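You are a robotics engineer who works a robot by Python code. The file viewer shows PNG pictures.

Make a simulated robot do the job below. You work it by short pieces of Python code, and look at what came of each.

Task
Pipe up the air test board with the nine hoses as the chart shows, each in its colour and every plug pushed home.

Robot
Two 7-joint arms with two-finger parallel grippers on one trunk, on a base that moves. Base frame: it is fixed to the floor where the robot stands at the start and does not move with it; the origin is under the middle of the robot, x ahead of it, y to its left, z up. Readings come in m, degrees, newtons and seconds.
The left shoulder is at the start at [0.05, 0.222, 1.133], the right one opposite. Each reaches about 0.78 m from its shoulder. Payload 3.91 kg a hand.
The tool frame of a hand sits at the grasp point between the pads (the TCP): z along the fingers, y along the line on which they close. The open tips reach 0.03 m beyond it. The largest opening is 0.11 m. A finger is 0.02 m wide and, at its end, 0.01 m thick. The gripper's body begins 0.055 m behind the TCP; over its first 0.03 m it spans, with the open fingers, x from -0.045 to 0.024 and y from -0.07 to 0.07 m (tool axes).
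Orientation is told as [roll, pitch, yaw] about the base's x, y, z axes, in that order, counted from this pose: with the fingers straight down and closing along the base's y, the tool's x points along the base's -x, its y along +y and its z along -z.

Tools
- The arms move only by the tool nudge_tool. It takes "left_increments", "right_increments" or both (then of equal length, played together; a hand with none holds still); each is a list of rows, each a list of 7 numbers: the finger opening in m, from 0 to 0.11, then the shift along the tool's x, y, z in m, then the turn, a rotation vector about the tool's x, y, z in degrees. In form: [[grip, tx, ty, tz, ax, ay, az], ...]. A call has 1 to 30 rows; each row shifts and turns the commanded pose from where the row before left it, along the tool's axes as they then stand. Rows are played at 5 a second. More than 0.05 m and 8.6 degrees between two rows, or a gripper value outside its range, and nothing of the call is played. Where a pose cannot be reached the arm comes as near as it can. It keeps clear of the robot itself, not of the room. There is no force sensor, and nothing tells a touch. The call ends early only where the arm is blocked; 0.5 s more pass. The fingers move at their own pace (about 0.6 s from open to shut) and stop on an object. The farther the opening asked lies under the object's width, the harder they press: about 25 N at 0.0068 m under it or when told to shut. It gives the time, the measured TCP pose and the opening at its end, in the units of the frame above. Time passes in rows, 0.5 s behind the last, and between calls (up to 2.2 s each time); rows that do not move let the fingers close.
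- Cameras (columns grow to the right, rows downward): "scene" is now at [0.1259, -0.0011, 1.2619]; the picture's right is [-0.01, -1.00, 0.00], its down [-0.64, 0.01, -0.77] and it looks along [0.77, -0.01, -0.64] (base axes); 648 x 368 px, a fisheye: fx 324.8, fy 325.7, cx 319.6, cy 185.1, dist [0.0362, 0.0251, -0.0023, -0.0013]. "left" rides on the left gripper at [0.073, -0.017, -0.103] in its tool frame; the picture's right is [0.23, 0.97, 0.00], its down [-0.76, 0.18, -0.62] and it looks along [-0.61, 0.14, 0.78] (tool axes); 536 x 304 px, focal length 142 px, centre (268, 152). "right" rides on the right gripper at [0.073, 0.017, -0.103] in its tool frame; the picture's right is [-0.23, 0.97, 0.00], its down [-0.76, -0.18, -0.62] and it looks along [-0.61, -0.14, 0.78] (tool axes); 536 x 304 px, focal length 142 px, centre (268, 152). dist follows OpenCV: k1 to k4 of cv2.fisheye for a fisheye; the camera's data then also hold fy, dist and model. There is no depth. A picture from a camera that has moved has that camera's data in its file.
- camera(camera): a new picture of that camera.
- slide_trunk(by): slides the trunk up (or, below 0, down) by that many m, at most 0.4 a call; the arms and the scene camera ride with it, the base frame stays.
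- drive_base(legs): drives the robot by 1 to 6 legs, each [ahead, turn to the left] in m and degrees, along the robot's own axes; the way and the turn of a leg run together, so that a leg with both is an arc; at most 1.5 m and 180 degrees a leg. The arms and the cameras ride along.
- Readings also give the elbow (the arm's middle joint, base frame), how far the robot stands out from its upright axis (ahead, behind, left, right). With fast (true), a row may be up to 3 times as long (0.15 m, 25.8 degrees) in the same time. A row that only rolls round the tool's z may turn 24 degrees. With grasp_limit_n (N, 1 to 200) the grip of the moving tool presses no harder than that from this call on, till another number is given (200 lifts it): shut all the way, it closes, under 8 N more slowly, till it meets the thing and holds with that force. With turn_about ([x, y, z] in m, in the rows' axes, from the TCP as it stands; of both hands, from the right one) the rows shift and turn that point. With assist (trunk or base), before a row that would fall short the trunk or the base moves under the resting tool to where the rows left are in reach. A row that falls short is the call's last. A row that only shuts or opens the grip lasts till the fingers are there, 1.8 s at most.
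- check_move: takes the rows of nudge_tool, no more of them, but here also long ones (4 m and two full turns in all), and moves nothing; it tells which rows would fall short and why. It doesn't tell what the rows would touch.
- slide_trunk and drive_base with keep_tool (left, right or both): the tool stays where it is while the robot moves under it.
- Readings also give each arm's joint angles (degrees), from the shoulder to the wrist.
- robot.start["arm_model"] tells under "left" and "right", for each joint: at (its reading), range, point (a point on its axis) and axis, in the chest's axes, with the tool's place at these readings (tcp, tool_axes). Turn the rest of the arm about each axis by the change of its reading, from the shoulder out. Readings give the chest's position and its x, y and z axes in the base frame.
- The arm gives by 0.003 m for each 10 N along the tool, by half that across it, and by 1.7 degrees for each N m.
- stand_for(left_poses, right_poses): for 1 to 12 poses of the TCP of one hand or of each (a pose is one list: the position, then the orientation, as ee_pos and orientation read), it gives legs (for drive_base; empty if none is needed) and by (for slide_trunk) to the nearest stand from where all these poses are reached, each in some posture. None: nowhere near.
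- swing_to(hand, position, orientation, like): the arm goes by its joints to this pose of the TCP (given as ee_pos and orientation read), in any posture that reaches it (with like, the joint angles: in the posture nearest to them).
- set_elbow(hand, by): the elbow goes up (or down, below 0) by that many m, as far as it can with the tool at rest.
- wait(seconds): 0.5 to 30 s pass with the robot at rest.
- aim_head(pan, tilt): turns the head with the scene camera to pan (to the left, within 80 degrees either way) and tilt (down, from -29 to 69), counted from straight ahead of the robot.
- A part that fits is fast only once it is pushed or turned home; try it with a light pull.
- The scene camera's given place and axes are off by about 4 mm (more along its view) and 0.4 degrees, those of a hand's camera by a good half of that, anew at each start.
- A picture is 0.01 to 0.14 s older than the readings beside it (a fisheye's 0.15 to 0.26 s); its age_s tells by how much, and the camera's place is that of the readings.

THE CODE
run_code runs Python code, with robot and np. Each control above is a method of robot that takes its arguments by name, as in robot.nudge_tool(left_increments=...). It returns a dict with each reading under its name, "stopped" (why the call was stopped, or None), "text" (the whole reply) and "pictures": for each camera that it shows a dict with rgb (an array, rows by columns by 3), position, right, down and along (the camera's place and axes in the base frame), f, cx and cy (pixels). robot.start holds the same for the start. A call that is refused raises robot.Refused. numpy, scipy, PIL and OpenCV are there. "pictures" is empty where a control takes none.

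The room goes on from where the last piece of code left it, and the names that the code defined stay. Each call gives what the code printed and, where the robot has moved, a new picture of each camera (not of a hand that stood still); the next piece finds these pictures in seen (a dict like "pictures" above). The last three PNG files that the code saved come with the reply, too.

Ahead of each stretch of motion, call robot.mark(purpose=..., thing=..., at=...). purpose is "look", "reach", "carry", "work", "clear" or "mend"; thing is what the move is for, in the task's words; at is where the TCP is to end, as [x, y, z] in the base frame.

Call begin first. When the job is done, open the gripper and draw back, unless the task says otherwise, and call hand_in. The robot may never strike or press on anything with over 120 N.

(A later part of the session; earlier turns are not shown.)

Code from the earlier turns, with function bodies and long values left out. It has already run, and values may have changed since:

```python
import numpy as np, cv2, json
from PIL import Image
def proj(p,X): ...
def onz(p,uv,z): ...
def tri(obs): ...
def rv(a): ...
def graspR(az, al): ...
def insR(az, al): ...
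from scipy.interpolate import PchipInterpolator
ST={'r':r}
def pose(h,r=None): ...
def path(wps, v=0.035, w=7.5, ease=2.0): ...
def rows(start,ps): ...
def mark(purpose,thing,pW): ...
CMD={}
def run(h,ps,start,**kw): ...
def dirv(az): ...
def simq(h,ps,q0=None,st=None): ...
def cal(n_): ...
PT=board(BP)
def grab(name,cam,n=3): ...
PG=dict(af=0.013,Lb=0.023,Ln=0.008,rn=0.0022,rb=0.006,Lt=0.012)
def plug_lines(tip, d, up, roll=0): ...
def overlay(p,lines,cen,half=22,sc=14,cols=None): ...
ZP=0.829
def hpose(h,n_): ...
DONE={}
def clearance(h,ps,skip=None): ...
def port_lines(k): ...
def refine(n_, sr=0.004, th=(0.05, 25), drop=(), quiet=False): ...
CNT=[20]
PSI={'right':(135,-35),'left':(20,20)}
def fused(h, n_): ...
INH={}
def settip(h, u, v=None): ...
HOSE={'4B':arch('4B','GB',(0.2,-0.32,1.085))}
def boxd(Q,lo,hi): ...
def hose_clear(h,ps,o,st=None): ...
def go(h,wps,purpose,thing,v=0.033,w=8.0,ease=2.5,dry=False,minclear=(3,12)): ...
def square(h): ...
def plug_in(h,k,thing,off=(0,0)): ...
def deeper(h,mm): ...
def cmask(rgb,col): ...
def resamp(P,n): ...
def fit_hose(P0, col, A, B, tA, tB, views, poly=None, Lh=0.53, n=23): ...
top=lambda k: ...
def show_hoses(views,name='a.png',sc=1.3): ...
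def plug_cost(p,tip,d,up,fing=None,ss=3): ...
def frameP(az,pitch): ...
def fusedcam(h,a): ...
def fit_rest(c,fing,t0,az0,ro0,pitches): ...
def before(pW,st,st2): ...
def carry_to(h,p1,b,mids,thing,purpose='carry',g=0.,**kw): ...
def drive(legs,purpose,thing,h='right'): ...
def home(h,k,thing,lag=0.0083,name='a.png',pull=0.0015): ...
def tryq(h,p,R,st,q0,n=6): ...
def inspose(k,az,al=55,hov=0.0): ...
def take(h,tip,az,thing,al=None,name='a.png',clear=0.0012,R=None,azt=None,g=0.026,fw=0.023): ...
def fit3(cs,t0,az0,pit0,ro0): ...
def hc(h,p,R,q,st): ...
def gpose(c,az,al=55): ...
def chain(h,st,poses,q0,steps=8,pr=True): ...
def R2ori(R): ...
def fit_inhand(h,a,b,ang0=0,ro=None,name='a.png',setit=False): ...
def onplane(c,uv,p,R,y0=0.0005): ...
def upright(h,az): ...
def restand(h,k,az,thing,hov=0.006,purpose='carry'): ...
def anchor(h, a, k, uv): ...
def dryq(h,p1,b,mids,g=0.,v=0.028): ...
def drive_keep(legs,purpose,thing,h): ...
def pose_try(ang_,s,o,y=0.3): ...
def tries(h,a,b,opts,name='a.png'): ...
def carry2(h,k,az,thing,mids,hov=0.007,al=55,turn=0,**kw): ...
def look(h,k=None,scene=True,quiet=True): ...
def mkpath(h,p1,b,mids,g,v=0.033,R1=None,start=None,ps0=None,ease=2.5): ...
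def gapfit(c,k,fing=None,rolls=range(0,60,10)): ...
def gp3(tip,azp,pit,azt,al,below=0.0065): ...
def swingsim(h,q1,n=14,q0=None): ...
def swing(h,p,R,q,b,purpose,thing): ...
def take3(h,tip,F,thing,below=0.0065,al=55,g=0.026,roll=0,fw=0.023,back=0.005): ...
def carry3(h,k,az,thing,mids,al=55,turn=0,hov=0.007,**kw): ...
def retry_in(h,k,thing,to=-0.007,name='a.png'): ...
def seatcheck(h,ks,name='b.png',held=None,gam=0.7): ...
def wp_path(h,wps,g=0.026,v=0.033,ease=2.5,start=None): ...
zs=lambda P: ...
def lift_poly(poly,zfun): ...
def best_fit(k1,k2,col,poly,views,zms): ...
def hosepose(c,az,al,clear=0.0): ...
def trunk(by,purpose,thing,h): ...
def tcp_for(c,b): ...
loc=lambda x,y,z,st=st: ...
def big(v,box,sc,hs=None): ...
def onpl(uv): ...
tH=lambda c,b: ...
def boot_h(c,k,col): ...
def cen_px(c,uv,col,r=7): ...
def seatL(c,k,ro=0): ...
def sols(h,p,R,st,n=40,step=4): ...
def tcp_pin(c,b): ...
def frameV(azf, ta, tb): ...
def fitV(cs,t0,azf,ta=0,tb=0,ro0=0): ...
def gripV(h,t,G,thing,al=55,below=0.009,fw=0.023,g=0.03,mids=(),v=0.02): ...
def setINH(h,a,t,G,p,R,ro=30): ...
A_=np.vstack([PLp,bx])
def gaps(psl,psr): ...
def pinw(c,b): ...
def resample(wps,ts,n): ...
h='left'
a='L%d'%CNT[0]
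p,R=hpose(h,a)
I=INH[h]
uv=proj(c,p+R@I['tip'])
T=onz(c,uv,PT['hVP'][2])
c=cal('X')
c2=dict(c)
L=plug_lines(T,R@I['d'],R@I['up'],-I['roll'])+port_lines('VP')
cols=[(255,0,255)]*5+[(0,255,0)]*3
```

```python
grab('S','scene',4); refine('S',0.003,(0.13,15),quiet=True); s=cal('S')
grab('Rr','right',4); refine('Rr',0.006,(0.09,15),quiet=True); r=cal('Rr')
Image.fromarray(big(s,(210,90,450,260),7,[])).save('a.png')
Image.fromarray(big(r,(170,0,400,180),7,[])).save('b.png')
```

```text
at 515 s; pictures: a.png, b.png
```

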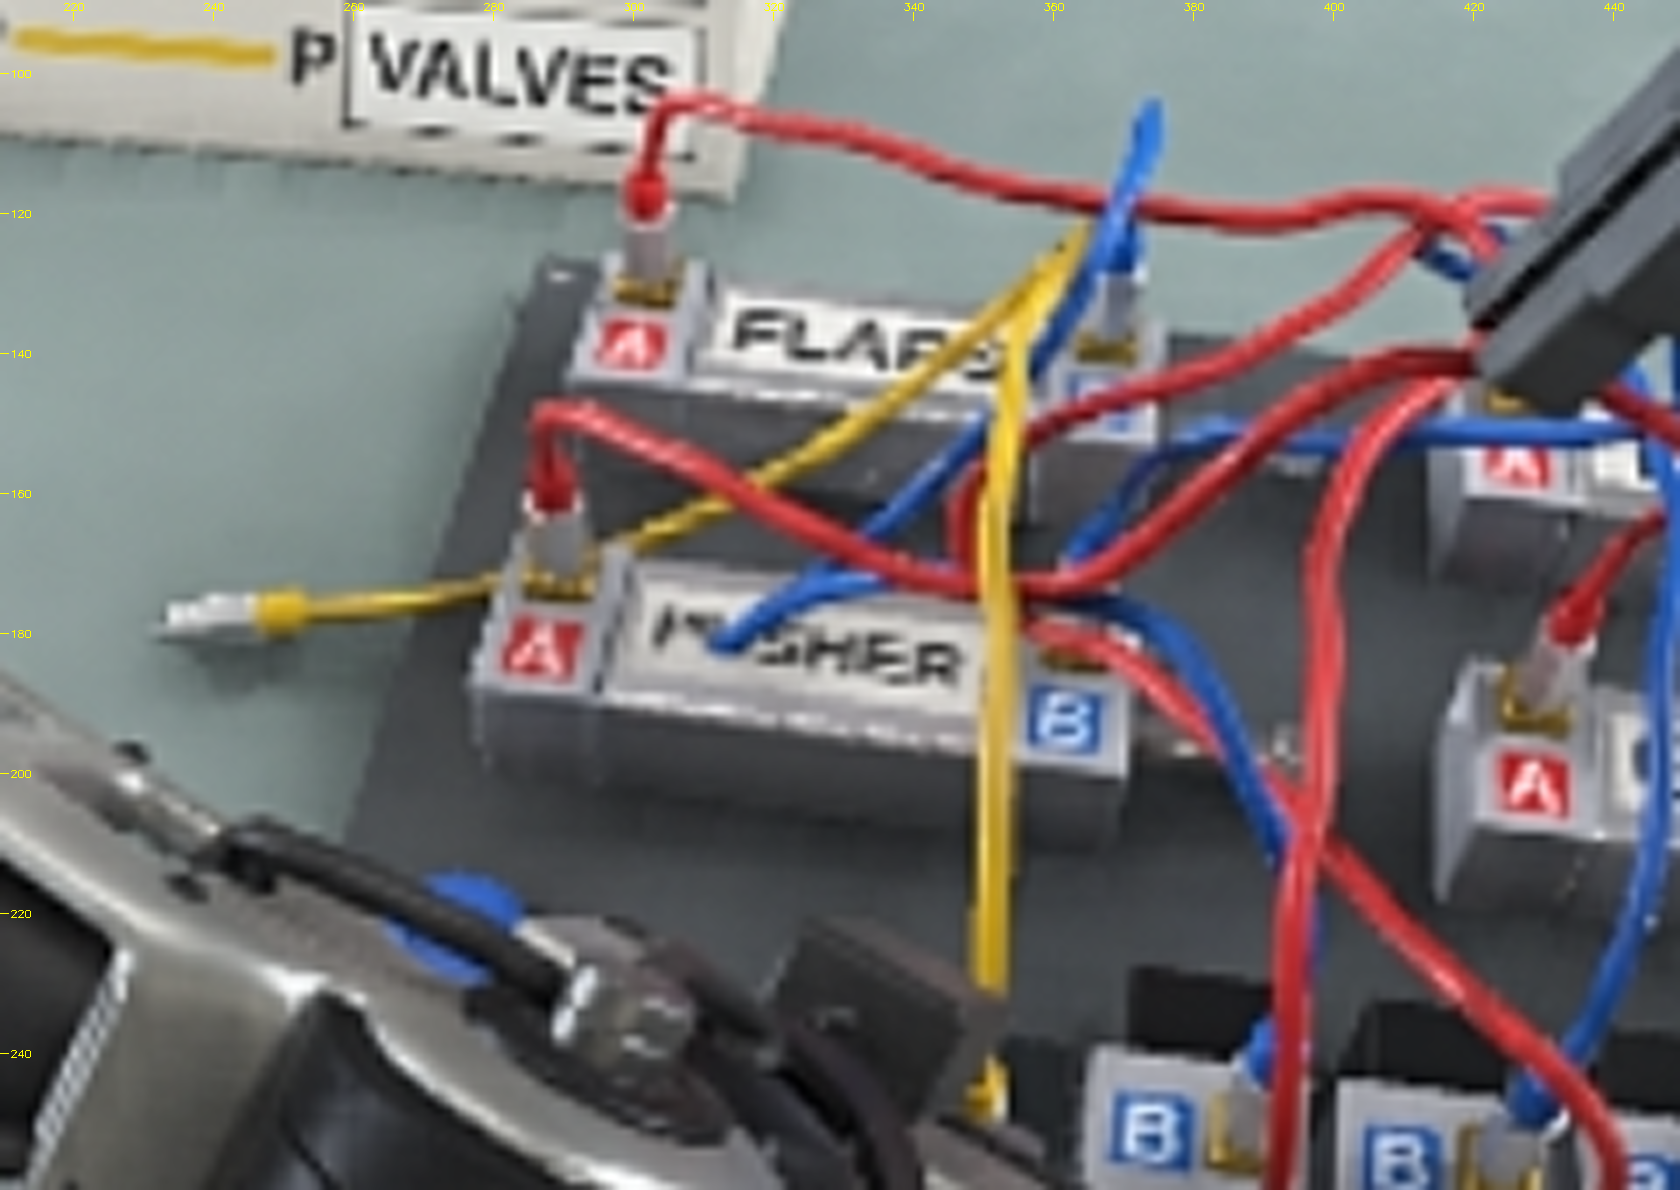

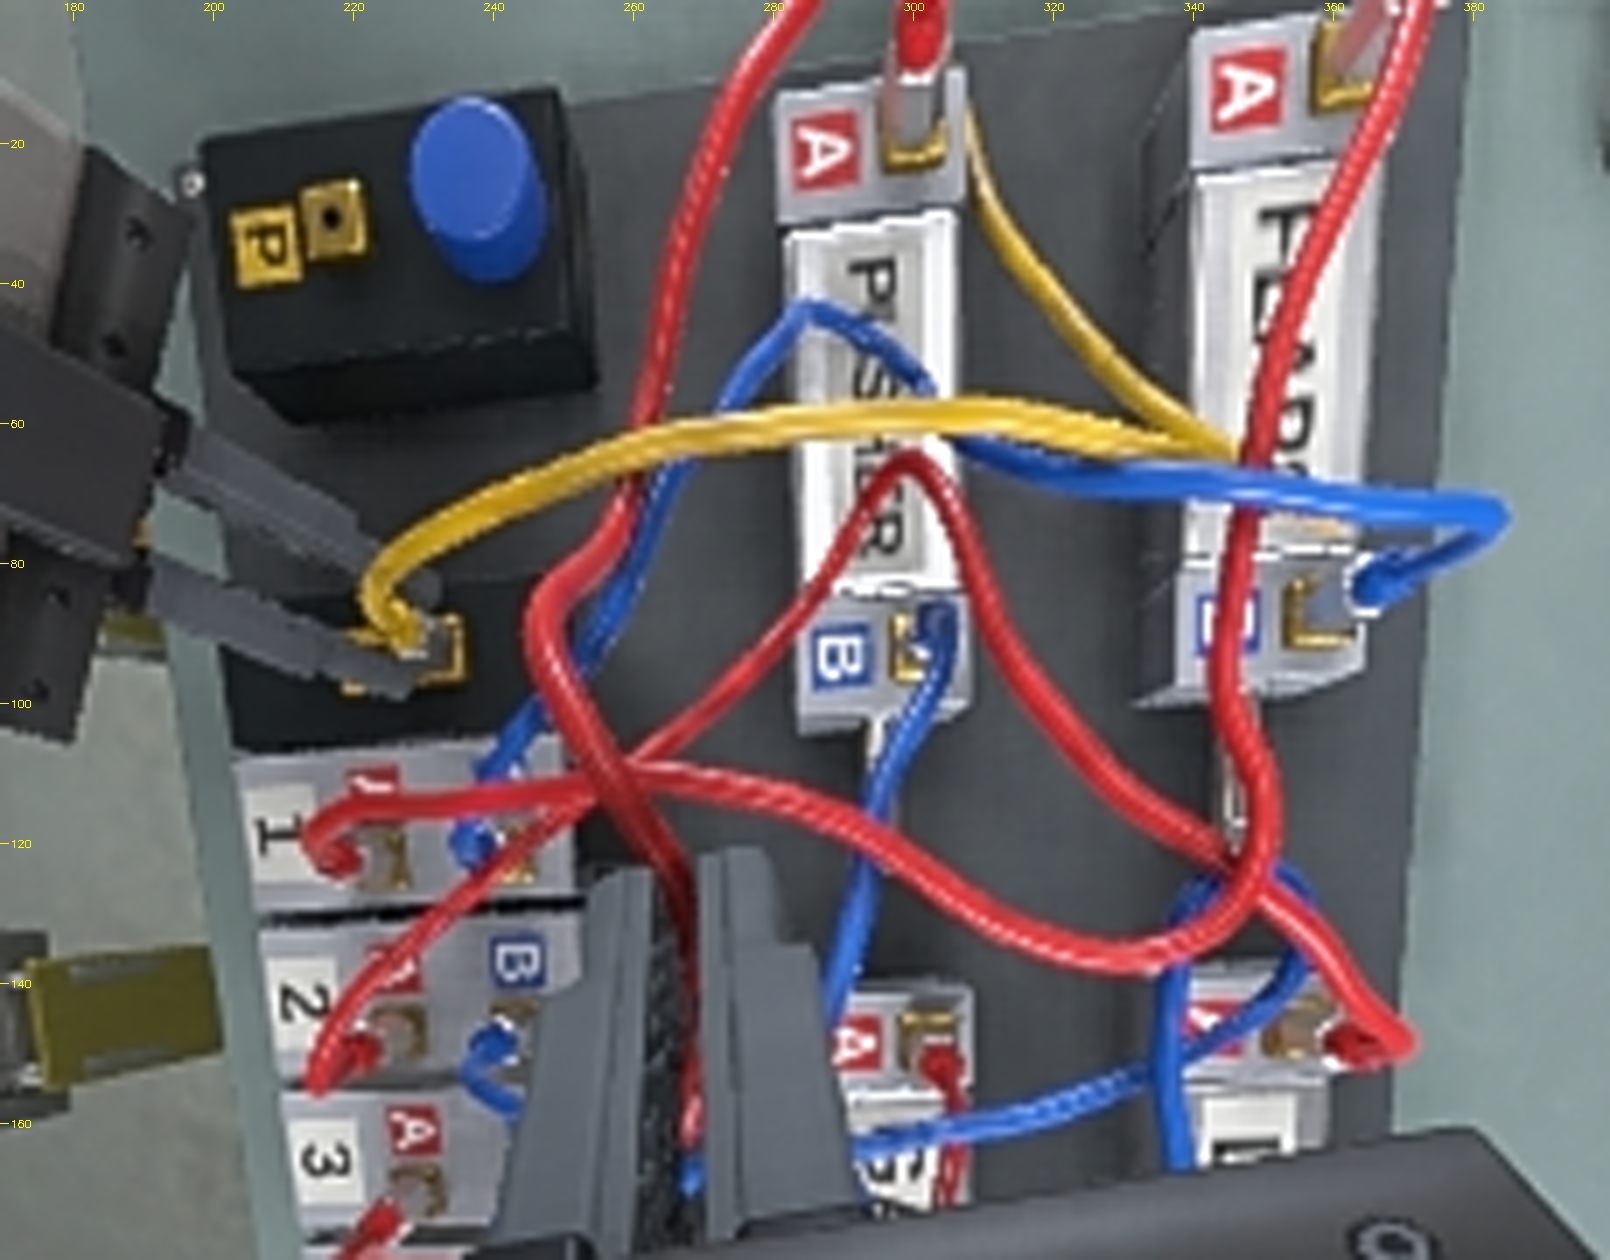

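```python
grab('Ll','left',5); refine('Ll',0.006,(0.09,15),quiet=True); l=cal('Ll')
Image.fromarray(np.hstack([big(s,(222,160,292,200),13,[]),big(l,(390,115,460,155),13,[])])).save('a.png')
print(onz(s,(232.3,179.3),ZP),onz(s,(249.5,177),ZP),onz(s,(270,175),ZP))
```

```text
[0.2716 0.3273 0.829 ] [0.2829 0.2944 0.829 ] [0.2945 0.2551 0.829 ]
at 515 s; pictures: a.png
```

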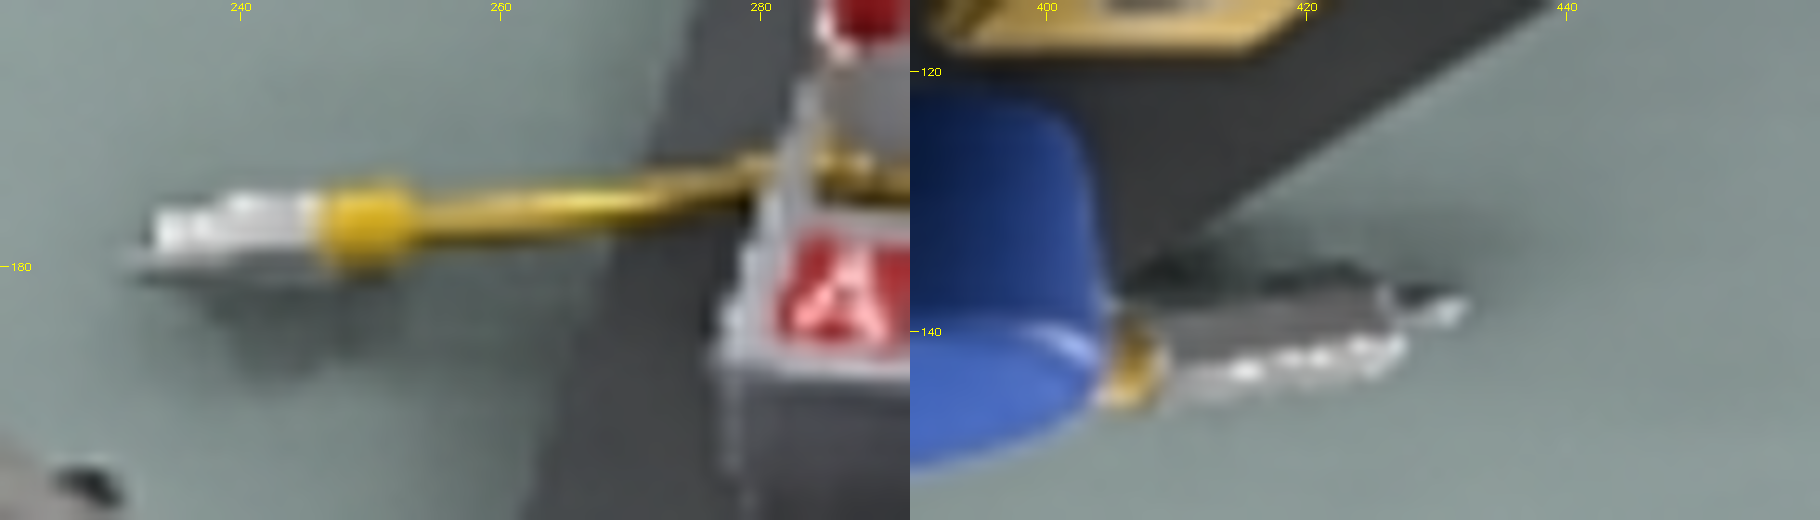

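```python
Tt,r1=tri([(s,(230.5,179.6)),(l,(432.5,137.8))]); Bb,r2=tri([(s,(246,176.8)),(l,(408.2,142))]); print(Tt,r1,Bb,r2,np.linalg.norm(Tt-Bb))
d=Tt-Bb; print(np.degrees(np.arctan2(d[1],d[0])),np.degrees(np.arctan2(-d[2],np.hypot(*d[:2]))))
print(onz(s,(230.5,179.6),0.828),onz(l,(432.5,137.8),0.828))
o=fit_rest(s,None,onz(s,(230.5,179.6),0.828),105,0,[0,5,10,15])
```

```text
[0.2747 0.3334 0.8232] [[0.1, -0.0], [0.2, -0.0]] [0.2815 0.3017 0.8297] [[-0.2, 0.1], [-0.4, 0.0]] 0.03305232298084251
102.1471034035822 11.305869399311533
[0.271  0.3312 0.828 ] [0.2645 0.3258 0.828 ]
0 10.1 [0.2691 0.3298 0.83  ] 109.0 -8
5 9.98 [0.269  0.3285 0.8293] 106.3 -3
10 9.67 [0.2719 0.3276 0.8286] 99.5 39
15 9.72 [0.2694 0.3255 0.8279] 99.8 -5
at 515 s; pictures: none, as the robot has not moved
```

```python
Ty=np.array([0.2702,0.3275,0.8282]); azy,pity=102,11; F=frameP(azy,pity)
pin=CMD['right'][0]+CMD['right'][1]@[-0.005,0,0.027]
obs=[((287.5,150),(290,-8)),]
K=[PT['hPA']+[0,0,0.04],PT['hPA']+[-0.004,-0.003,0.068]]
print(tri([(s,(351,173)),(r,(259,64))]), tri([(s,(352,173)),(r,(261,63))]))
def gpy(al,fw=0.030,below=0.009):
    gR=F@graspR(0,al); return Ty-fw*F[:,0]-below*F[:,2]-gR@[-0.01,0,0.03],gR
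PAh=np.array([PT['hPA']+[0,0,z] for z in np.arange(0.0,0.075,0.005)])
print(A_[84:].round(3)[-16:].tolist())
for al in (24,27,30,33,36):
    gP,gR=gpy(al); Q=(PAh-gP)@gR
    dA=np.linalg.norm(A_[:,None]-Q[None],axis=2).min()
    print(al,gP.round(3),'body',boxd(Q,[-0.045,-0.075,-0.125],[0.028,0.075,-0.055]).min().round(3),'pts',dA.round(3),clearance(h,[(gP,gR,0)]).ravel(),[(x.round(0).tolist()) for x in [simq(h,[(gP,gR,0)],q0=[89,75,-88,119,91,-89,-26])[0][0]]])
```

```text
(array([0.2029, 0.0971, 0.9757]), [[-0.6, -0.4], [-0.1, 0.7]]) (array([0.2052, 0.0971, 0.9744]), [[-1.4, -1.0], [-0.4, 2.0]])
[[0.034, 0.034, -0.23], [0.0, 0.048, -0.23], [-0.034, 0.034, -0.23], [-0.048, 0.0, -0.23], [-0.034, -0.034, -0.23], [-0.0, -0.048, -0.23], [0.034, -0.034, -0.23], [-0.07, -0.035, -0.08], [-0.07, -0.035, -0.115], [-0.07, -0.035, -0.15], [-0.07, 0.0, -0.08], [-0.07, 0.0, -0.115], [-0.07, 0.0, -0.15], [-0.07, 0.035, -0.08], [-0.07, 0.035, -0.115], [-0.07, 0.035, -0.15]]
24 [0.276 0.3   0.857] body 0.022 pts 0.013 [ 3 50] [[75.0, 38.0, -100.0, 85.0, 74.0, -82.0, -25.0]]
27 [0.276 0.298 0.857] body 0.015 pts 0.013 [ 3 46] [[75.0, 36.0, -100.0, 83.0, 73.0, -85.0, -24.0]]
30 [0.277 0.297 0.857] body 0.007 pts 0.011 [3 9] [[76.0, 34.0, -101.0, 82.0, 72.0, -87.0, -23.0]]
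33 [0.277 0.295 0.857] body 0.0 pts 0.007 [3 5] [[76.0, 32.0, -102.0, 80.0, 72.0, -89.0, -23.0]]
36 [0.277 0.293 0.857] body 0.0 pts 0.006 [3 1] [[76.0, 30.0, -102.0, 78.0, 71.0, -92.0, -22.0]]
at 515 s; pictures: none, as the robot has not moved
```

```python
ALY=25; gP,gR=gpy(ALY); tipT=gR.T@(Ty-gP); print(tipT, gR.T@F[:,0])
for az_ in (-110,-95,-80,-65,-50,-35,-15):
    R1=insR(az_,ALY); pe=PT['hRP']+[0,0,-0.008]-R1@tipT
    ps=path([(gP,gR,0.),(gP+[-0.03,0.06,0.15],graspR(100,-15),0.),(pe+[0,0,0.05],R1,0.),(pe,R1,0.)],v=0.03)
    o=simq(h,ps,q0=[75,38,-100,85,74,-82,-25]); print(az_,pe.round(3),o[-1][0].round(0),round(o[-1][1],4),round(max(e for _,e in o),4),clearance(h,[(pe,R1,0)]).ravel())
print(robot.start['arm_model']['left'].keys() if isinstance(robot.start['arm_model']['left'],dict) else '')
am=robot.start['arm_model']['left']; print([j['range'] for j in am['joints']] if 'joints' in am else am)
```

```text
[ 0.021  -0.      0.0345] [0.9063 0.     0.4226]
-110 [0.118 0.225 0.905] [  59.   64.  -96.  102.  146.  -56. -109.] 0.0001 0.0001 [ 1 29]
-95 [0.113 0.226 0.905] [  55.   72.  -96.  111.  150.  -40. -110.] 0.0001 0.0001 [ 3 29]
-80 [0.107 0.226 0.905] [  46.   77.  -92.  120.  157.  -23. -114.] 0.0002 0.0002 [ 3 29]
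-65 [0.101 0.224 0.905] [   3.   78.  -53.  128.  153.   -6. -111.] 0.0 0.0002 [ 3 29]
-50 [0.096 0.221 0.905] [  47.   78. -109.  135.  -63.  -25.  110.] 0.0 0.0142 [ 3 29]
-35 [0.092 0.217 0.905] [ 18.  72. -86. 139. -51. -43.  94.] 0.0002 0.0381 [ 3 29]
-15 [0.089 0.21  0.905] [-29.  44. -40. 140. -48. -49.  66.] 0.0 0.0613 [ 3 29]
dict_keys(['at', 'range', 'point', 'axis', 'slides', 'tcp', 'tool_axes'])
{'at': [104.93, 47.17, -76.1, 92.47, -77.78, 114.02, -130.75], 'range': [[-66.0, 170.0], [-23.0, 147.0], [-147.0, 147.0], [2.0, 144.0], [-164.0, 164.0], [-115.0, 115.0], [-172.0, 172.0]], 'point': [[0.05, 0.1578, 0.0], [0.05, 0.2222, 0.0], [0.1087, 0.2877, 0.0156], [0.258, 0.4273, 0.0604], [0.3267, 0.3777, 0.1018], [0.4436, 0.2423, 0.1816], [0.4436, 0.2423, 0.1266]], 'axis': [[0.0, -1.0, 0.0], [-0.2576, 0.0, 0.9663], [-0.6569, -0.7333, -0.1751], [0.4202, -0.1633, -0.8926], [-0.597, 0.691, -0.4075], [0.7568, 0.6536, -0.0004], [0.0001, 0.0006, 1.0]], 'slides': [False, False, False, False, False, False, False], 'tcp': [0.4436, 0.2422, -0.0084], 'tool_axes': [[-1.0, -0.0011, 0.0001], [-0.0011, 1.0, -0.0006], [-0.0001, -0.0006, -1.0]]}
at 515 s; pictures: none, as the robot has not moved
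```

```python
K=np.array([PT['hVP']+[0,0,0.04],PT['hVP']+[0.008,0.002,0.08],[0.19,0.095,0.99],[0.27,0.11,0.985],[0.335,0.12,0.93],[0.325,0.16,0.875],[0.30,0.22,0.848],[0.285,0.27,0.838]])
HOSE['P']=PchipInterpolator(np.arange(len(K)),K)(np.linspace(0,len(K)-1,36))
K=np.array([PT['h3A']+[0,0,0.04],PT['h3A']+[0.01,0.003,0.09],[0.16,-0.055,1.02],pin,[0.2,0.05,1.02],[0.203,0.097,0.975],[0.235,0.16,0.955],PT['hPA']+[-0.004,-0.004,0.068],PT['hPA']+[0,0,0.04]])
HOSE['3A']=PchipInterpolator(np.arange(len(K)),K)(np.linspace(0,len(K)-1,36))
p,R=CMD[h]; p1=p-[0,0,0.002]; f=dirv(-25); g=0.026
pre=gP+[0,0,0.04]+0.008*dirv(azy)
W=[(p1,R,g),(p1-0.022*f+[0,0,0.014],R,g),(np.array([0.105,0.15,0.975]),graspR(148,-24),g),(np.array([0.165,0.27,0.995]),graspR(122,-6),g),(np.array([0.25,0.322,0.955]),graspR(105,10),g),(pre,gR,g)]
ps=[(p1,R,g)]+path(W,v=0.028,w=8,ease=3); o=simq(h,ps); print(len(ps),[round(x[0][3]) for x in o],max(x[1] for x in o),o[-1][0].round(0)); print(clearance(h,ps)); hose_clear(h,ps,o)
print(robot.check_move(left_increments=rows(CMD[h],ps))['text'])
for q,Q,_ in ps[:9]: print(((q+Q@[-0.01,0,0.03]-PT['hVP'])*1e3).round(0), round(((q+Q@[-0.01,0,0.03]-PT['hVP'])@f)*1e3))
```

```text
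19 [136, 137, 140, 141, 141, 141, 141, 140, 137, 133, 127, 121, 114, 107, 101, 95, 92, 90, 89] 0.016815519124733853 [ 80.  41. -99.  89.  76. -87. -25.]
[[  3   6  12  29  48  90  62  61  79  71 133 139 131 119 103  80  59  47  43]
 [ 62  64  70  88 113 133 142 148 157 161 159 153 156 177 170 145 123 110 106]]
to hoses: hand [12, 20, 26, 57, 79, 96, 107, 87, 52, 41] arm [132, 150, 159, 188, 213, 227, 205, 170, 120, 101]
left hand would fall short: row 5 (row 5: joint 4 at its end (1 is at the shoulder); short by 0.02 m and 4.0 degrees; another posture of the arm reaches the last pose; with assist the robot looks for a place from which the rows are in reach)
[ 2. -2. 16.] 2
[-2. -1. 18.] -2
[-14.   3.  24.] -14
[-17.  16.  41.] -22
[-11.  32.  59.] -24
[-4. 52. 72.] -26
[ 4. 76. 77.] -29
[ 12. 101.  82.] -32
[ 21. 125.  85.] -34
at 515 s; pictures: scene
```

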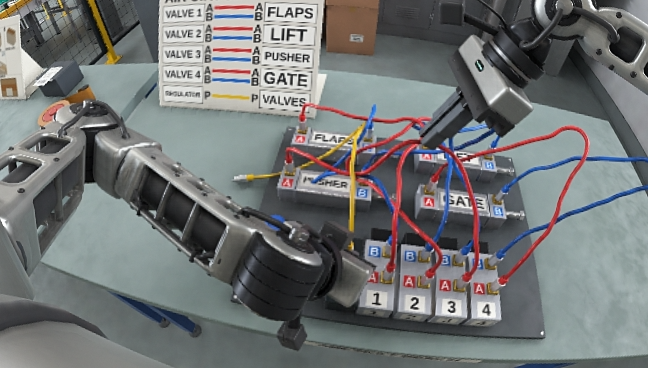

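```python
cor=p1+R@[-0.01,0,0.03]
def byc(c,b): Q=graspR(*b); return (np.array(c)-Q@[-0.01,0,0.03],Q,g)
W=[(p1,R,g),byc(cor-0.02*f+[0,0,0.012],(155,-29)),byc((0.117,0.135,0.945),(146,-13)),byc((0.165,0.265,0.965),(120,0)),(np.array([0.25,0.322,0.955]),graspR(105,10),g),(pre,gR,g)]
ps=[(p1,R,g)]+path(W,v=0.028,w=7,ease=3); o=simq(h,ps); print(len(ps),[round(x[0][3]) for x in o],max(x[1] for x in o),o[-1][0].round(0)); print(clearance(h,ps)); hose_clear(h,ps,o)
print(robot.check_move(left_increments=rows(CMD[h],ps))['text'])
for q,Q,_ in ps[:9]: print(((q+Q@[-0.01,0,0.03]-PT['hVP'])*1e3).round(0), round(((q+Q@[-0.01,0,0.03]-PT['hVP'])@f)*1e3))
```

```text
20 [136, 137, 138, 139, 139, 137, 136, 135, 134, 132, 129, 124, 119, 113, 107, 100, 95, 92, 90, 89] 0.00014624094065824407 [  80.   41. -100.   89.   76.  -87.  -25.]
[[  3   6  13  26  42  62  66  60  64  81  84 132 137 128 117 101  79  59  47  43]
 [ 62  65  76  95 116 130 139 145 149 155 156 154 147 152 186 168 144 123 110 106]]
to hoses: hand [12, 20, 26, 51, 81, 97, 110, 99, 66, 44] arm [132, 144, 158, 173, 193, 216, 211, 186, 142, 106]
every row is in reach
[ 2. -2. 16.] 2
[-2. -1. 18.] -2
[-13.   4.  24.] -13
[-17.  13.  36.] -21
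[-15.  26.  50.] -25
[-11.  43.  63.] -28
[-6. 66. 70.] -33
[ 1. 90. 76.] -37
[  8. 115.  80.] -41
at 515 s; pictures: scene
```

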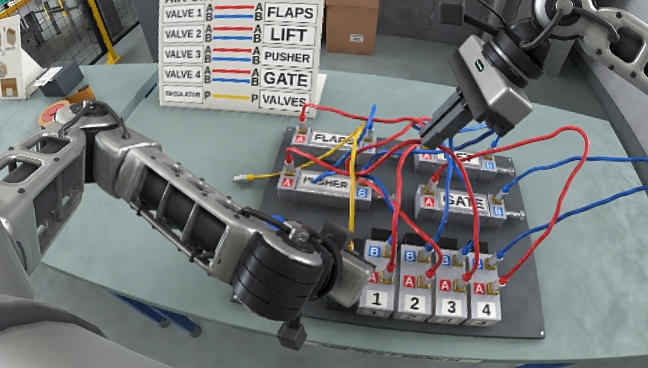

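```python
w1=byc(cor-0.024*f+[0,0,0.016],(155,-28))
ps=[(p1,R,g)]+path([(p1,R,g),w1],v=0.012,w=7,ease=1.5); print(len(ps))
mark('clear','yellow hose plug in valves P',w1[0]); run(h,ps,CMD[h]); DONE['VP']=True; PSI[h]=(155,-28)
a,b=look(h,None); CMD[h]=fused(h,a)[:2]
seatcheck(h,['1A','VP'])
```

```text
5
>> left joints allow a turn about the tool's z of: [240.0, -140.0]
rows 5 err mm [-0.7 -0.9  0.8] deg [-0.08  0.04 -0.2 ]
left p [0.0857 0.1036 0.9342] z [ 0.424 -0.201 -0.883] x [-0.799  0.375 -0.469] w 0.026 q [67.7, 27.8, -99.8, 139.7, 34.0, -92.0, 88.9] elb [0.112 0.409 1.102] t 516.0
1A roll 50 gap 2 [29.  28.7 28.3 27.9 27.6 27.4 27.2]
VP roll 10 gap 0.5 [18.5 18.  17.7 17.6 17.6 17.8 18. ]
10 marks
at 516 s; pictures: scene, left, b.png
```

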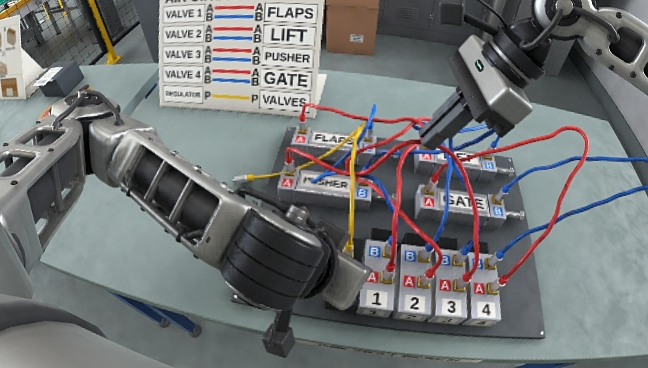

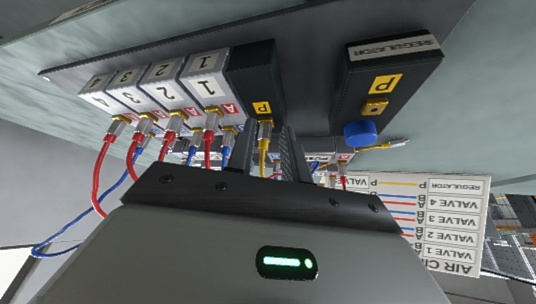

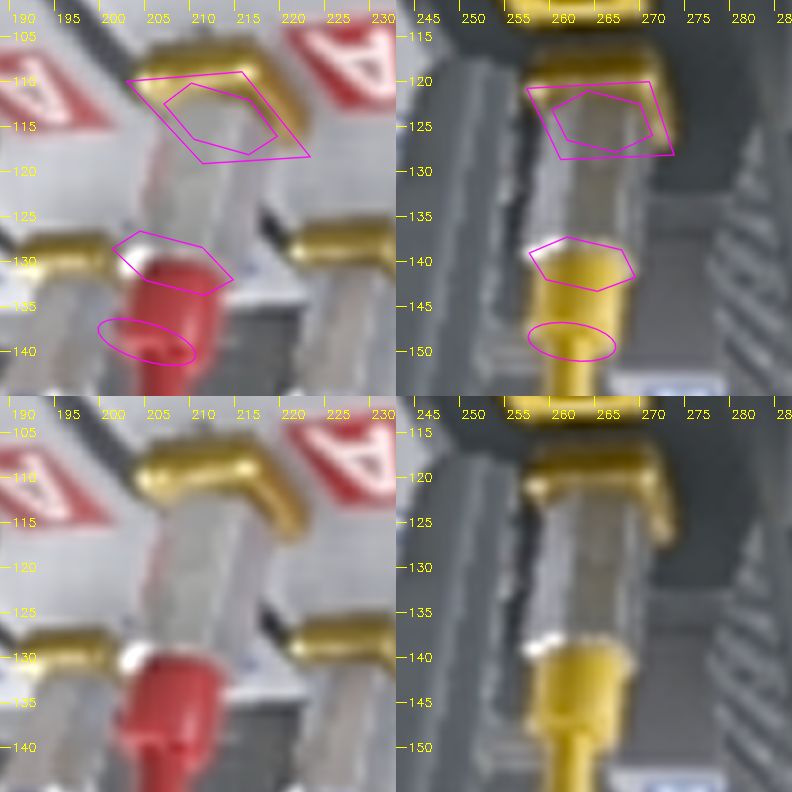

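```python
grab('Ll','left',8); refine('Ll',0.006,(0.09,15),quiet=False); l=cal('Ll')
grab('S','scene',6); refine('S',0.003,(0.13,15),quiet=True); s=cal('S')
grab('Rr','right',6); refine('Rr',0.006,(0.09,15),quiet=True); r=cal('Rr')
def gam(c,g_=0.7): c2=dict(c); c2['rgb']=np.clip(255*(c['rgb']/255.)**g_*1.05,0,255).astype(np.uint8); return c2
ims=[]
for c,k in((l,'1A'),(l,'2A'),(s,'1A'),(r,'1A')):
    ims.append(np.vstack([overlay(gam(c),seatL(c,k,50),PT['h'+k]+[0,0,0.015],20,11),overlay(gam(c),[],PT['h'+k]+[0,0,0.015],20,11)]))
Image.fromarray(np.hstack(ims)).save('a.png')
```

```text
Ll [-0.5 -1.8  0.2] [-0.03  0.06 -0.1 ] {'l1A': [0.2, -0.0], 'l2A': [0.1, 0.0], 'l3A': [-0.0, 0.1], 'l4A': [0.0, -0.0], 'lPA': [-0.0, 0.6], 'lPB': [-0.2, 0.4], 'lFA': [0.3, -0.1], 'hRP': [-0.1, -0.2], 'lRP': [-0.0, -0.2], 'lVP': [-0.1, -0.0]}
at 516 s; pictures: a.png
```

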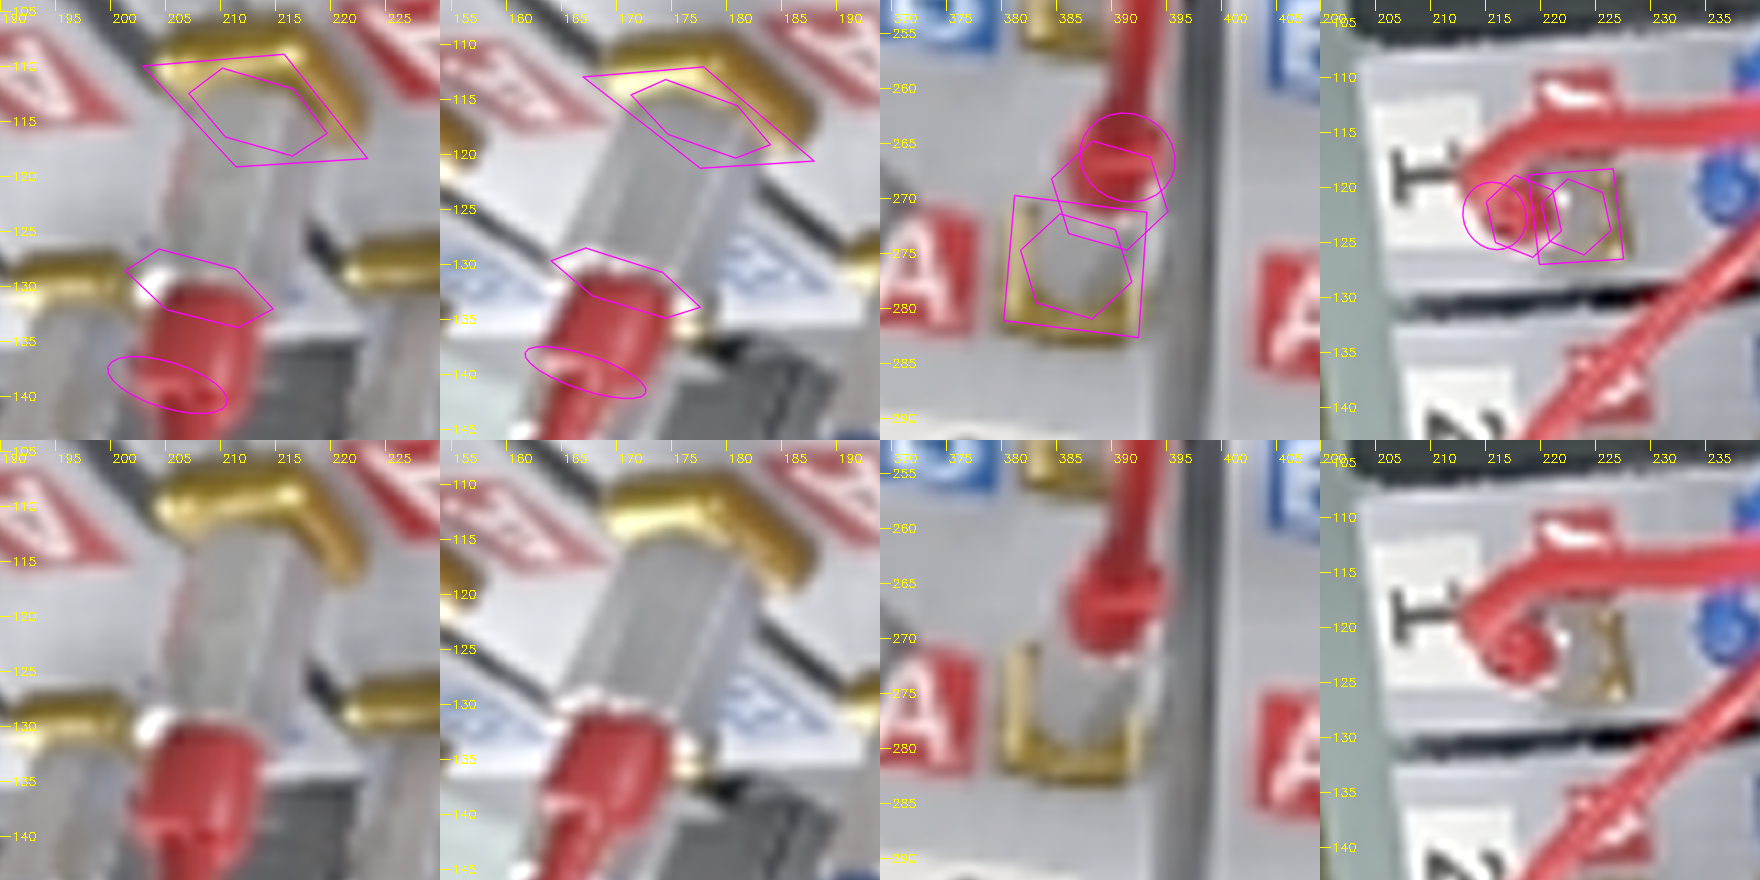

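```python
Ty2,azy2,pity2,ro2=fit3([(s,None),(l,None)],Ty,azy,pity,0)
Ty=np.array([Ty2[0],Ty2[1],0.8282]); azy=azy2; F=frameP(azy,11); gP,gR=gpy(ALY); pre=gP+[0,0,0.035]+0.008*dirv(azy)
p,R=CMD[h]
W=[(p,R,g),byc((0.117,0.135,0.948),(146,-13)),byc((0.165,0.265,0.965),(120,0)),(np.array([0.25,0.32,0.95]),graspR(105,10),g),(pre,gR,g)]
ok=go(h,W,'reach','yellow hose second plug',v=0.028,w=7,ease=3)
if ok:
    PSI[h]=(azy,ALY-11); a,b=look(h,None); c,p,R=fusedcam(h,a); CMD[h]=(p,R); fing=(p,R,ST['r'][h+'_gripper_width'])
    Ty3,azy3,pity3,ro3=fit3([(c,fing),(cal(b),None)],Ty,azy,11,ro2); G=frameP(azy3,pity3); L=plug_lines(Ty3,G[:,0],G[:,2],-ro3)
    Image.fromarray(np.hstack([overlay(c,L,Ty3-0.022*G[:,0],30,9),overlay(c,[],Ty3-0.022*G[:,0],30,9),overlay(cal(b),L,Ty3-0.022*G[:,0],30,9)])).save('a.png')
```

```text
[0.2728 0.3285 0.8265] az 100.6 pitch 10.5 roll 40 [-0.6 -0.8] 20.68
rows 18 clear [25 92] [0 0] sim end [  80.   40. -100.   88.   76.  -86.  -26.] max err 0.0001
to hoses: hand [23, 28, 53, 81, 98, 110, 95, 63, 43] arm [154, 162, 176, 195, 217, 209, 181, 137, 102]
>> left joints allow a turn about the tool's z of: [140.0, -200.0]
rows 18 err mm [ 0.3  0.1 -0.7] deg [-0.04  0.19  0.31]
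left p [0.277  0.3082 0.8909] z [-0.049  0.237 -0.97 ] x [-0.183  0.953  0.242] w 0.026 q [78.2, 40.4, -97.0, 87.8, 74.9, -87.8, -26.8] elb [0.096 0.467 1.153] t 519.8
[0.2734 0.3292 0.8279] az 99.3 pitch 9.9 roll 42 [0.7 0.6] 25.19
at 520 s; pictures: scene, left, a.png
```

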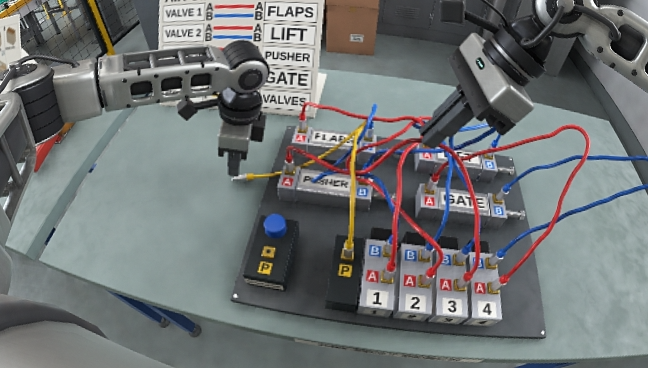

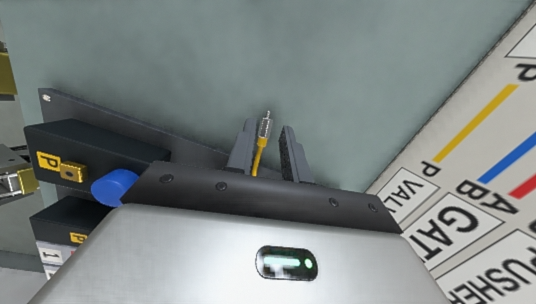

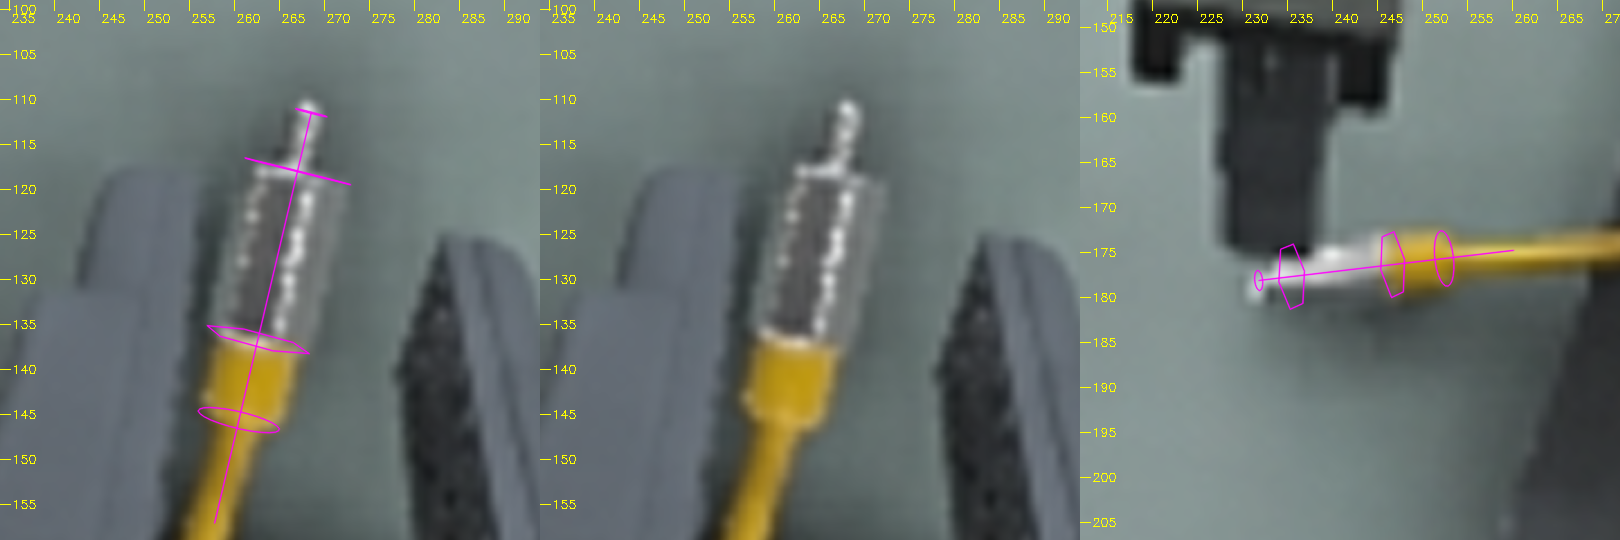

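```python
F=frameP(azy3,10); take3(h,Ty3,F,'yellow hose second plug',below=0.0092,al=ALY,g=0.026,roll=30,fw=0.031,back=-0.003); print(INH[h],PSI[h])
```

```text
clear [ 2 47]
>> left joints allow a turn about the tool's z of: [140.0, -230.0]
rows 7 err mm [0.7 0.7 0.8] deg [-0.   -0.   -0.05]
left p [0.279  0.3001 0.8566] z [-0.042  0.255 -0.966] x [-0.155  0.953  0.259] w 0.0124 q [74.6, 37.0, -98.3, 83.9, 71.9, -84.8, -27.5] elb [0.103 0.456 1.139] t 521.6
in hand [21.6  0.  34.9] [0.907 0.    0.421] slid 0.0 -0.5 30 px [271.9 108.1] corner 2.0
{'tip': array([0.0216, 0.    , 0.0349]), 'd': array([0.9068, 0.    , 0.4215]), 'up': array([ 0.4215, -0.0008, -0.9068]), 'roll': 30, 'pic': 'L167'} (np.float64(99.30006292406028), 25)
at 522 s; pictures: scene, left, a.png
```

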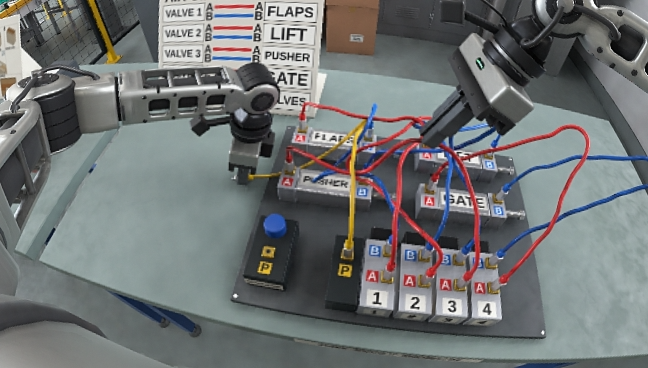

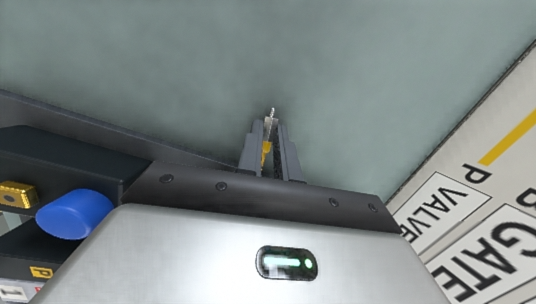

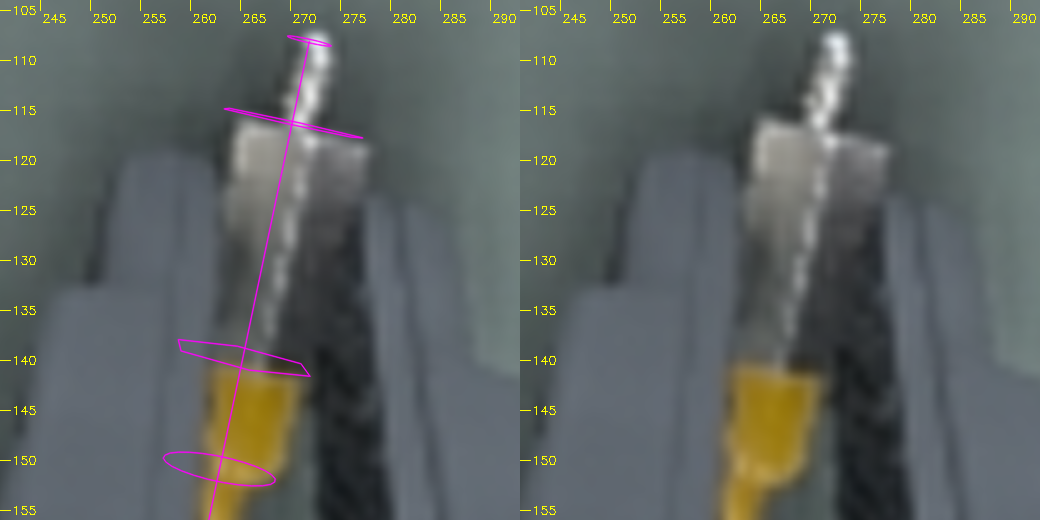

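```python
settip(h,272.7,108.0)
M=[((0.277,0.33,0.93),(99,8)),((0.245,0.345,1.05),(96,-20)),((0.16,0.285,1.055),(89,-50)),((0.118,0.235,0.985),(85,-63)),((0.02,),(85,-65))]
carry3(h,'RP',-95,'yellow hose second plug',M,al=ALY,dry=True)
R1=rv([0,0,0])@insR(-95,ALY); print(graspR(85,-65).round(3),R1.round(3))
```

```text
end [0.1118 0.2264 0.9209]
[[75, 37, -98, 84, 72, -85, -28], [83, 50, -93, 94, 81, -87, -34], [89, 67, -84, 102, 103, -83, -47], [83, 82, -86, 116, 129, -63, -65], [71, 80, -96, 121, 144, -45, -91], [59, 74, -97, 114, 150, -40, -106], [59, 74, -97, 114, 150, -40, -106]]
rows 21 clear [ 6 44] [ 0 20] sim end [  59.   74.  -97.  114.  150.  -40. -106.] max err 0.0001
to hoses: hand [25, 51, 91, 126, 145, 137, 132, 110, 90, 87, 87] arm [65, 107, 173, 239, 300, 310, 300, 268, 229, 204, 199]
NOT RUN: every row is in reach
[[ 0.037  0.996 -0.079]
 [ 0.421 -0.087 -0.903]
 [-0.906 -0.    -0.423]] [[ 0.037  0.996 -0.079]
 [ 0.421 -0.087 -0.903]
 [-0.906 -0.    -0.423]]
at 522 s; pictures: scene
```

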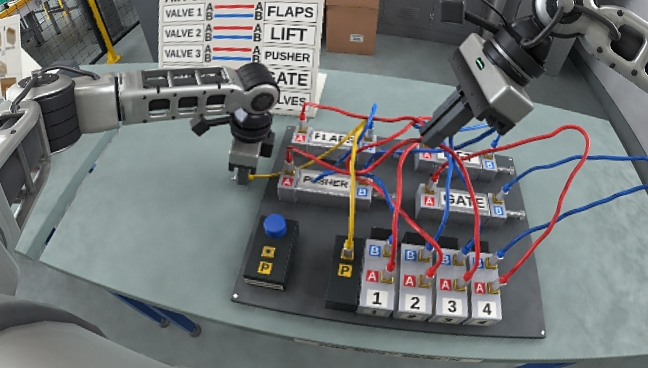

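```python
e=carry3(h,'RP',-95,'yellow hose second plug',M,al=ALY,v=0.025)
```

```text
end [0.1118 0.2264 0.9209]
rows 23 clear [ 5 44] [ 0 22] sim end [  59.   74.  -97.  114.  150.  -40. -106.] max err 0.0002
to hoses: hand [25, 47, 82, 122, 137, 144, 133, 126, 103, 89, 87, 87] arm [64, 101, 160, 218, 277, 310, 307, 292, 257, 225, 203, 199]
>> left joints allow a turn about the tool's z of: [70.0, -290.0]
rows 23 err mm [-2.2 -0.1  2.2] deg [ 0.27 -0.02 -0.15]
left p [0.1096 0.2262 0.9231] z [-0.081 -0.901 -0.426] x [ 0.038  0.424 -0.905] w 0.0123 q [51.3, 74.0, -88.6, 114.5, 145.5, -41.2, -103.4] elb [-0.056  0.575  1.143] t 526.6
marks ['hRP']
tip-hole mm [-4.4 -0.2  9.1] axis [ 0.     0.002 -1.   ] hole px resid [0.29 0.06]
at 527 s; pictures: scene, left, a.png
```

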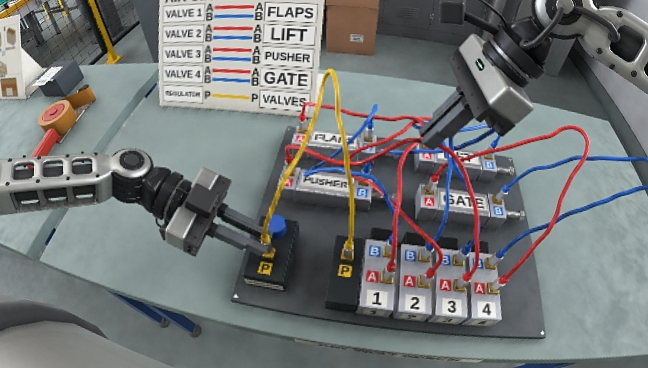

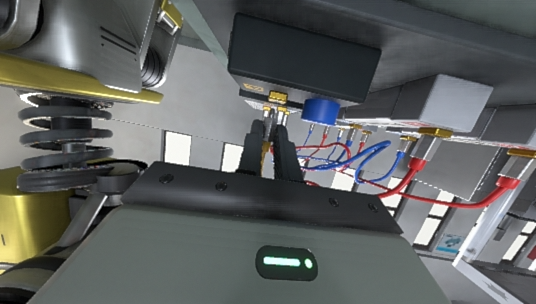

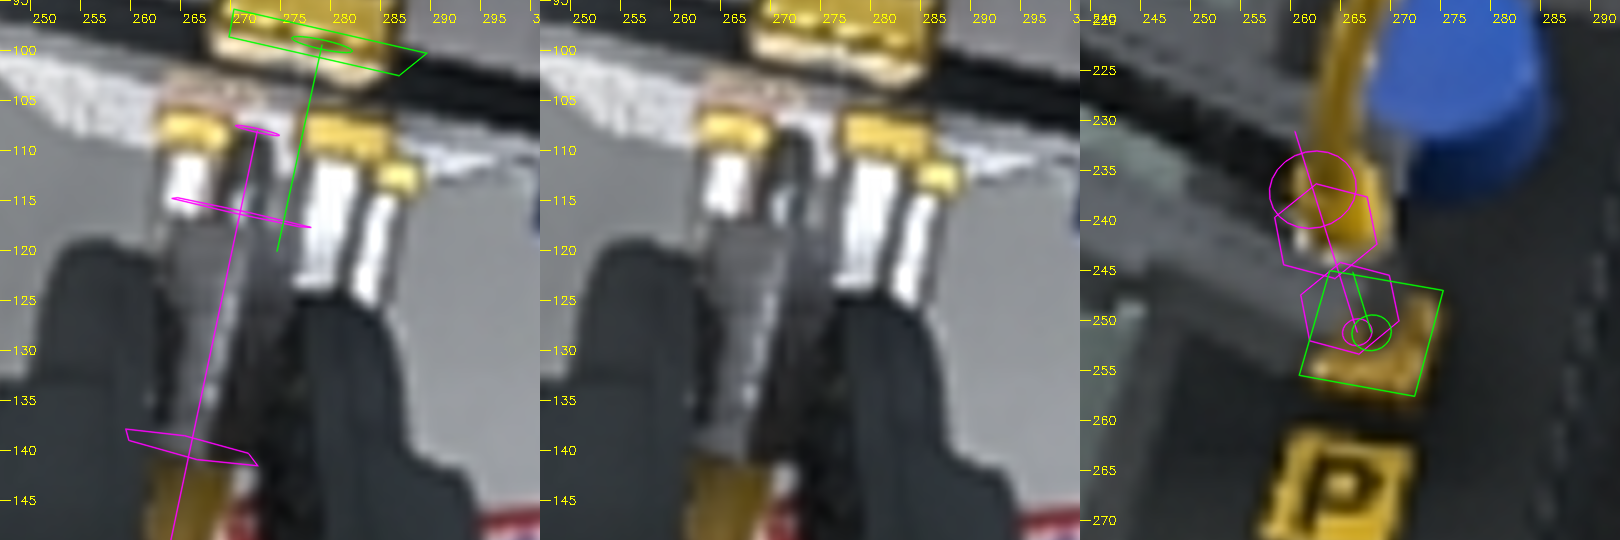

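```python
grab('Ll','left',8); l=cal('Ll')
grab('S','scene',8); refine('S',0.003,(0.13,15),drop=('hRP',),quiet=False); s=cal('S')
grab('Rr','right',8); refine('Rr',0.006,(0.09,15),drop=('hRP',),quiet=False); r=cal('Rr')
I=INH[h]; p,R=hpose(h,'Ll'); print('tip-hole by readings',((p+R@I['tip']-PT['hRP'])*1e3).round(1), p, pose(h)[0])
L=plug_lines(p+R@I['tip'],R@I['d'],R@I['up'],-I['roll'])+port_lines('RP'); cols=[(255,0,255)]*5+[(0,255,0)]*3; cen=PT['hRP']+[0,0,0.016]
ims=[np.vstack([overlay(gam(c),L,cen,hf,sc,cols),overlay(gam(c),[],cen,hf,sc)]) for c,hf,sc in((l,30,10),(s,20,15),(r,20,15))]
Image.fromarray(np.hstack(ims)).save('a.png'); print(PG)
```

```text
S [-0.2  0.3 -0.1] [ 0.03  0.02 -0.04] 16
Rr [ 0.3 -0.9  0.6] [0.09 0.01 0.06] {'l1A': [-0.1, -0.2], 'l1B': [-0.3, 0.9], 'l2A': [0.0, -0.2], 'l2B': [-0.1, -0.1], 'l3A': [0.2, -0.1], 'l4A': [1.0, 0.4], 'lPA': [-0.0, -0.0], 'lPB': [0.1, 0.1], 'lGA': [-0.6, -0.1], 'lFA': [-0.1, -0.0], 'lFB': [0.7, 0.2], 'lLA': [-0.9, -0.1], 'lRP': [0.1, -0.1], 'lVP': [0.4, -0.0]}
tip-hole by readings [-2.6 -0.7  7.8] [0.1093 0.2256 0.9217] [0.1096 0.2262 0.9231]
{'af': 0.0133, 'Lb': 0.024, 'Ln': 0.008, 'rn': 0.0022, 'rb': 0.006, 'Lt': 0.012}
at 527 s; pictures: a.png
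```

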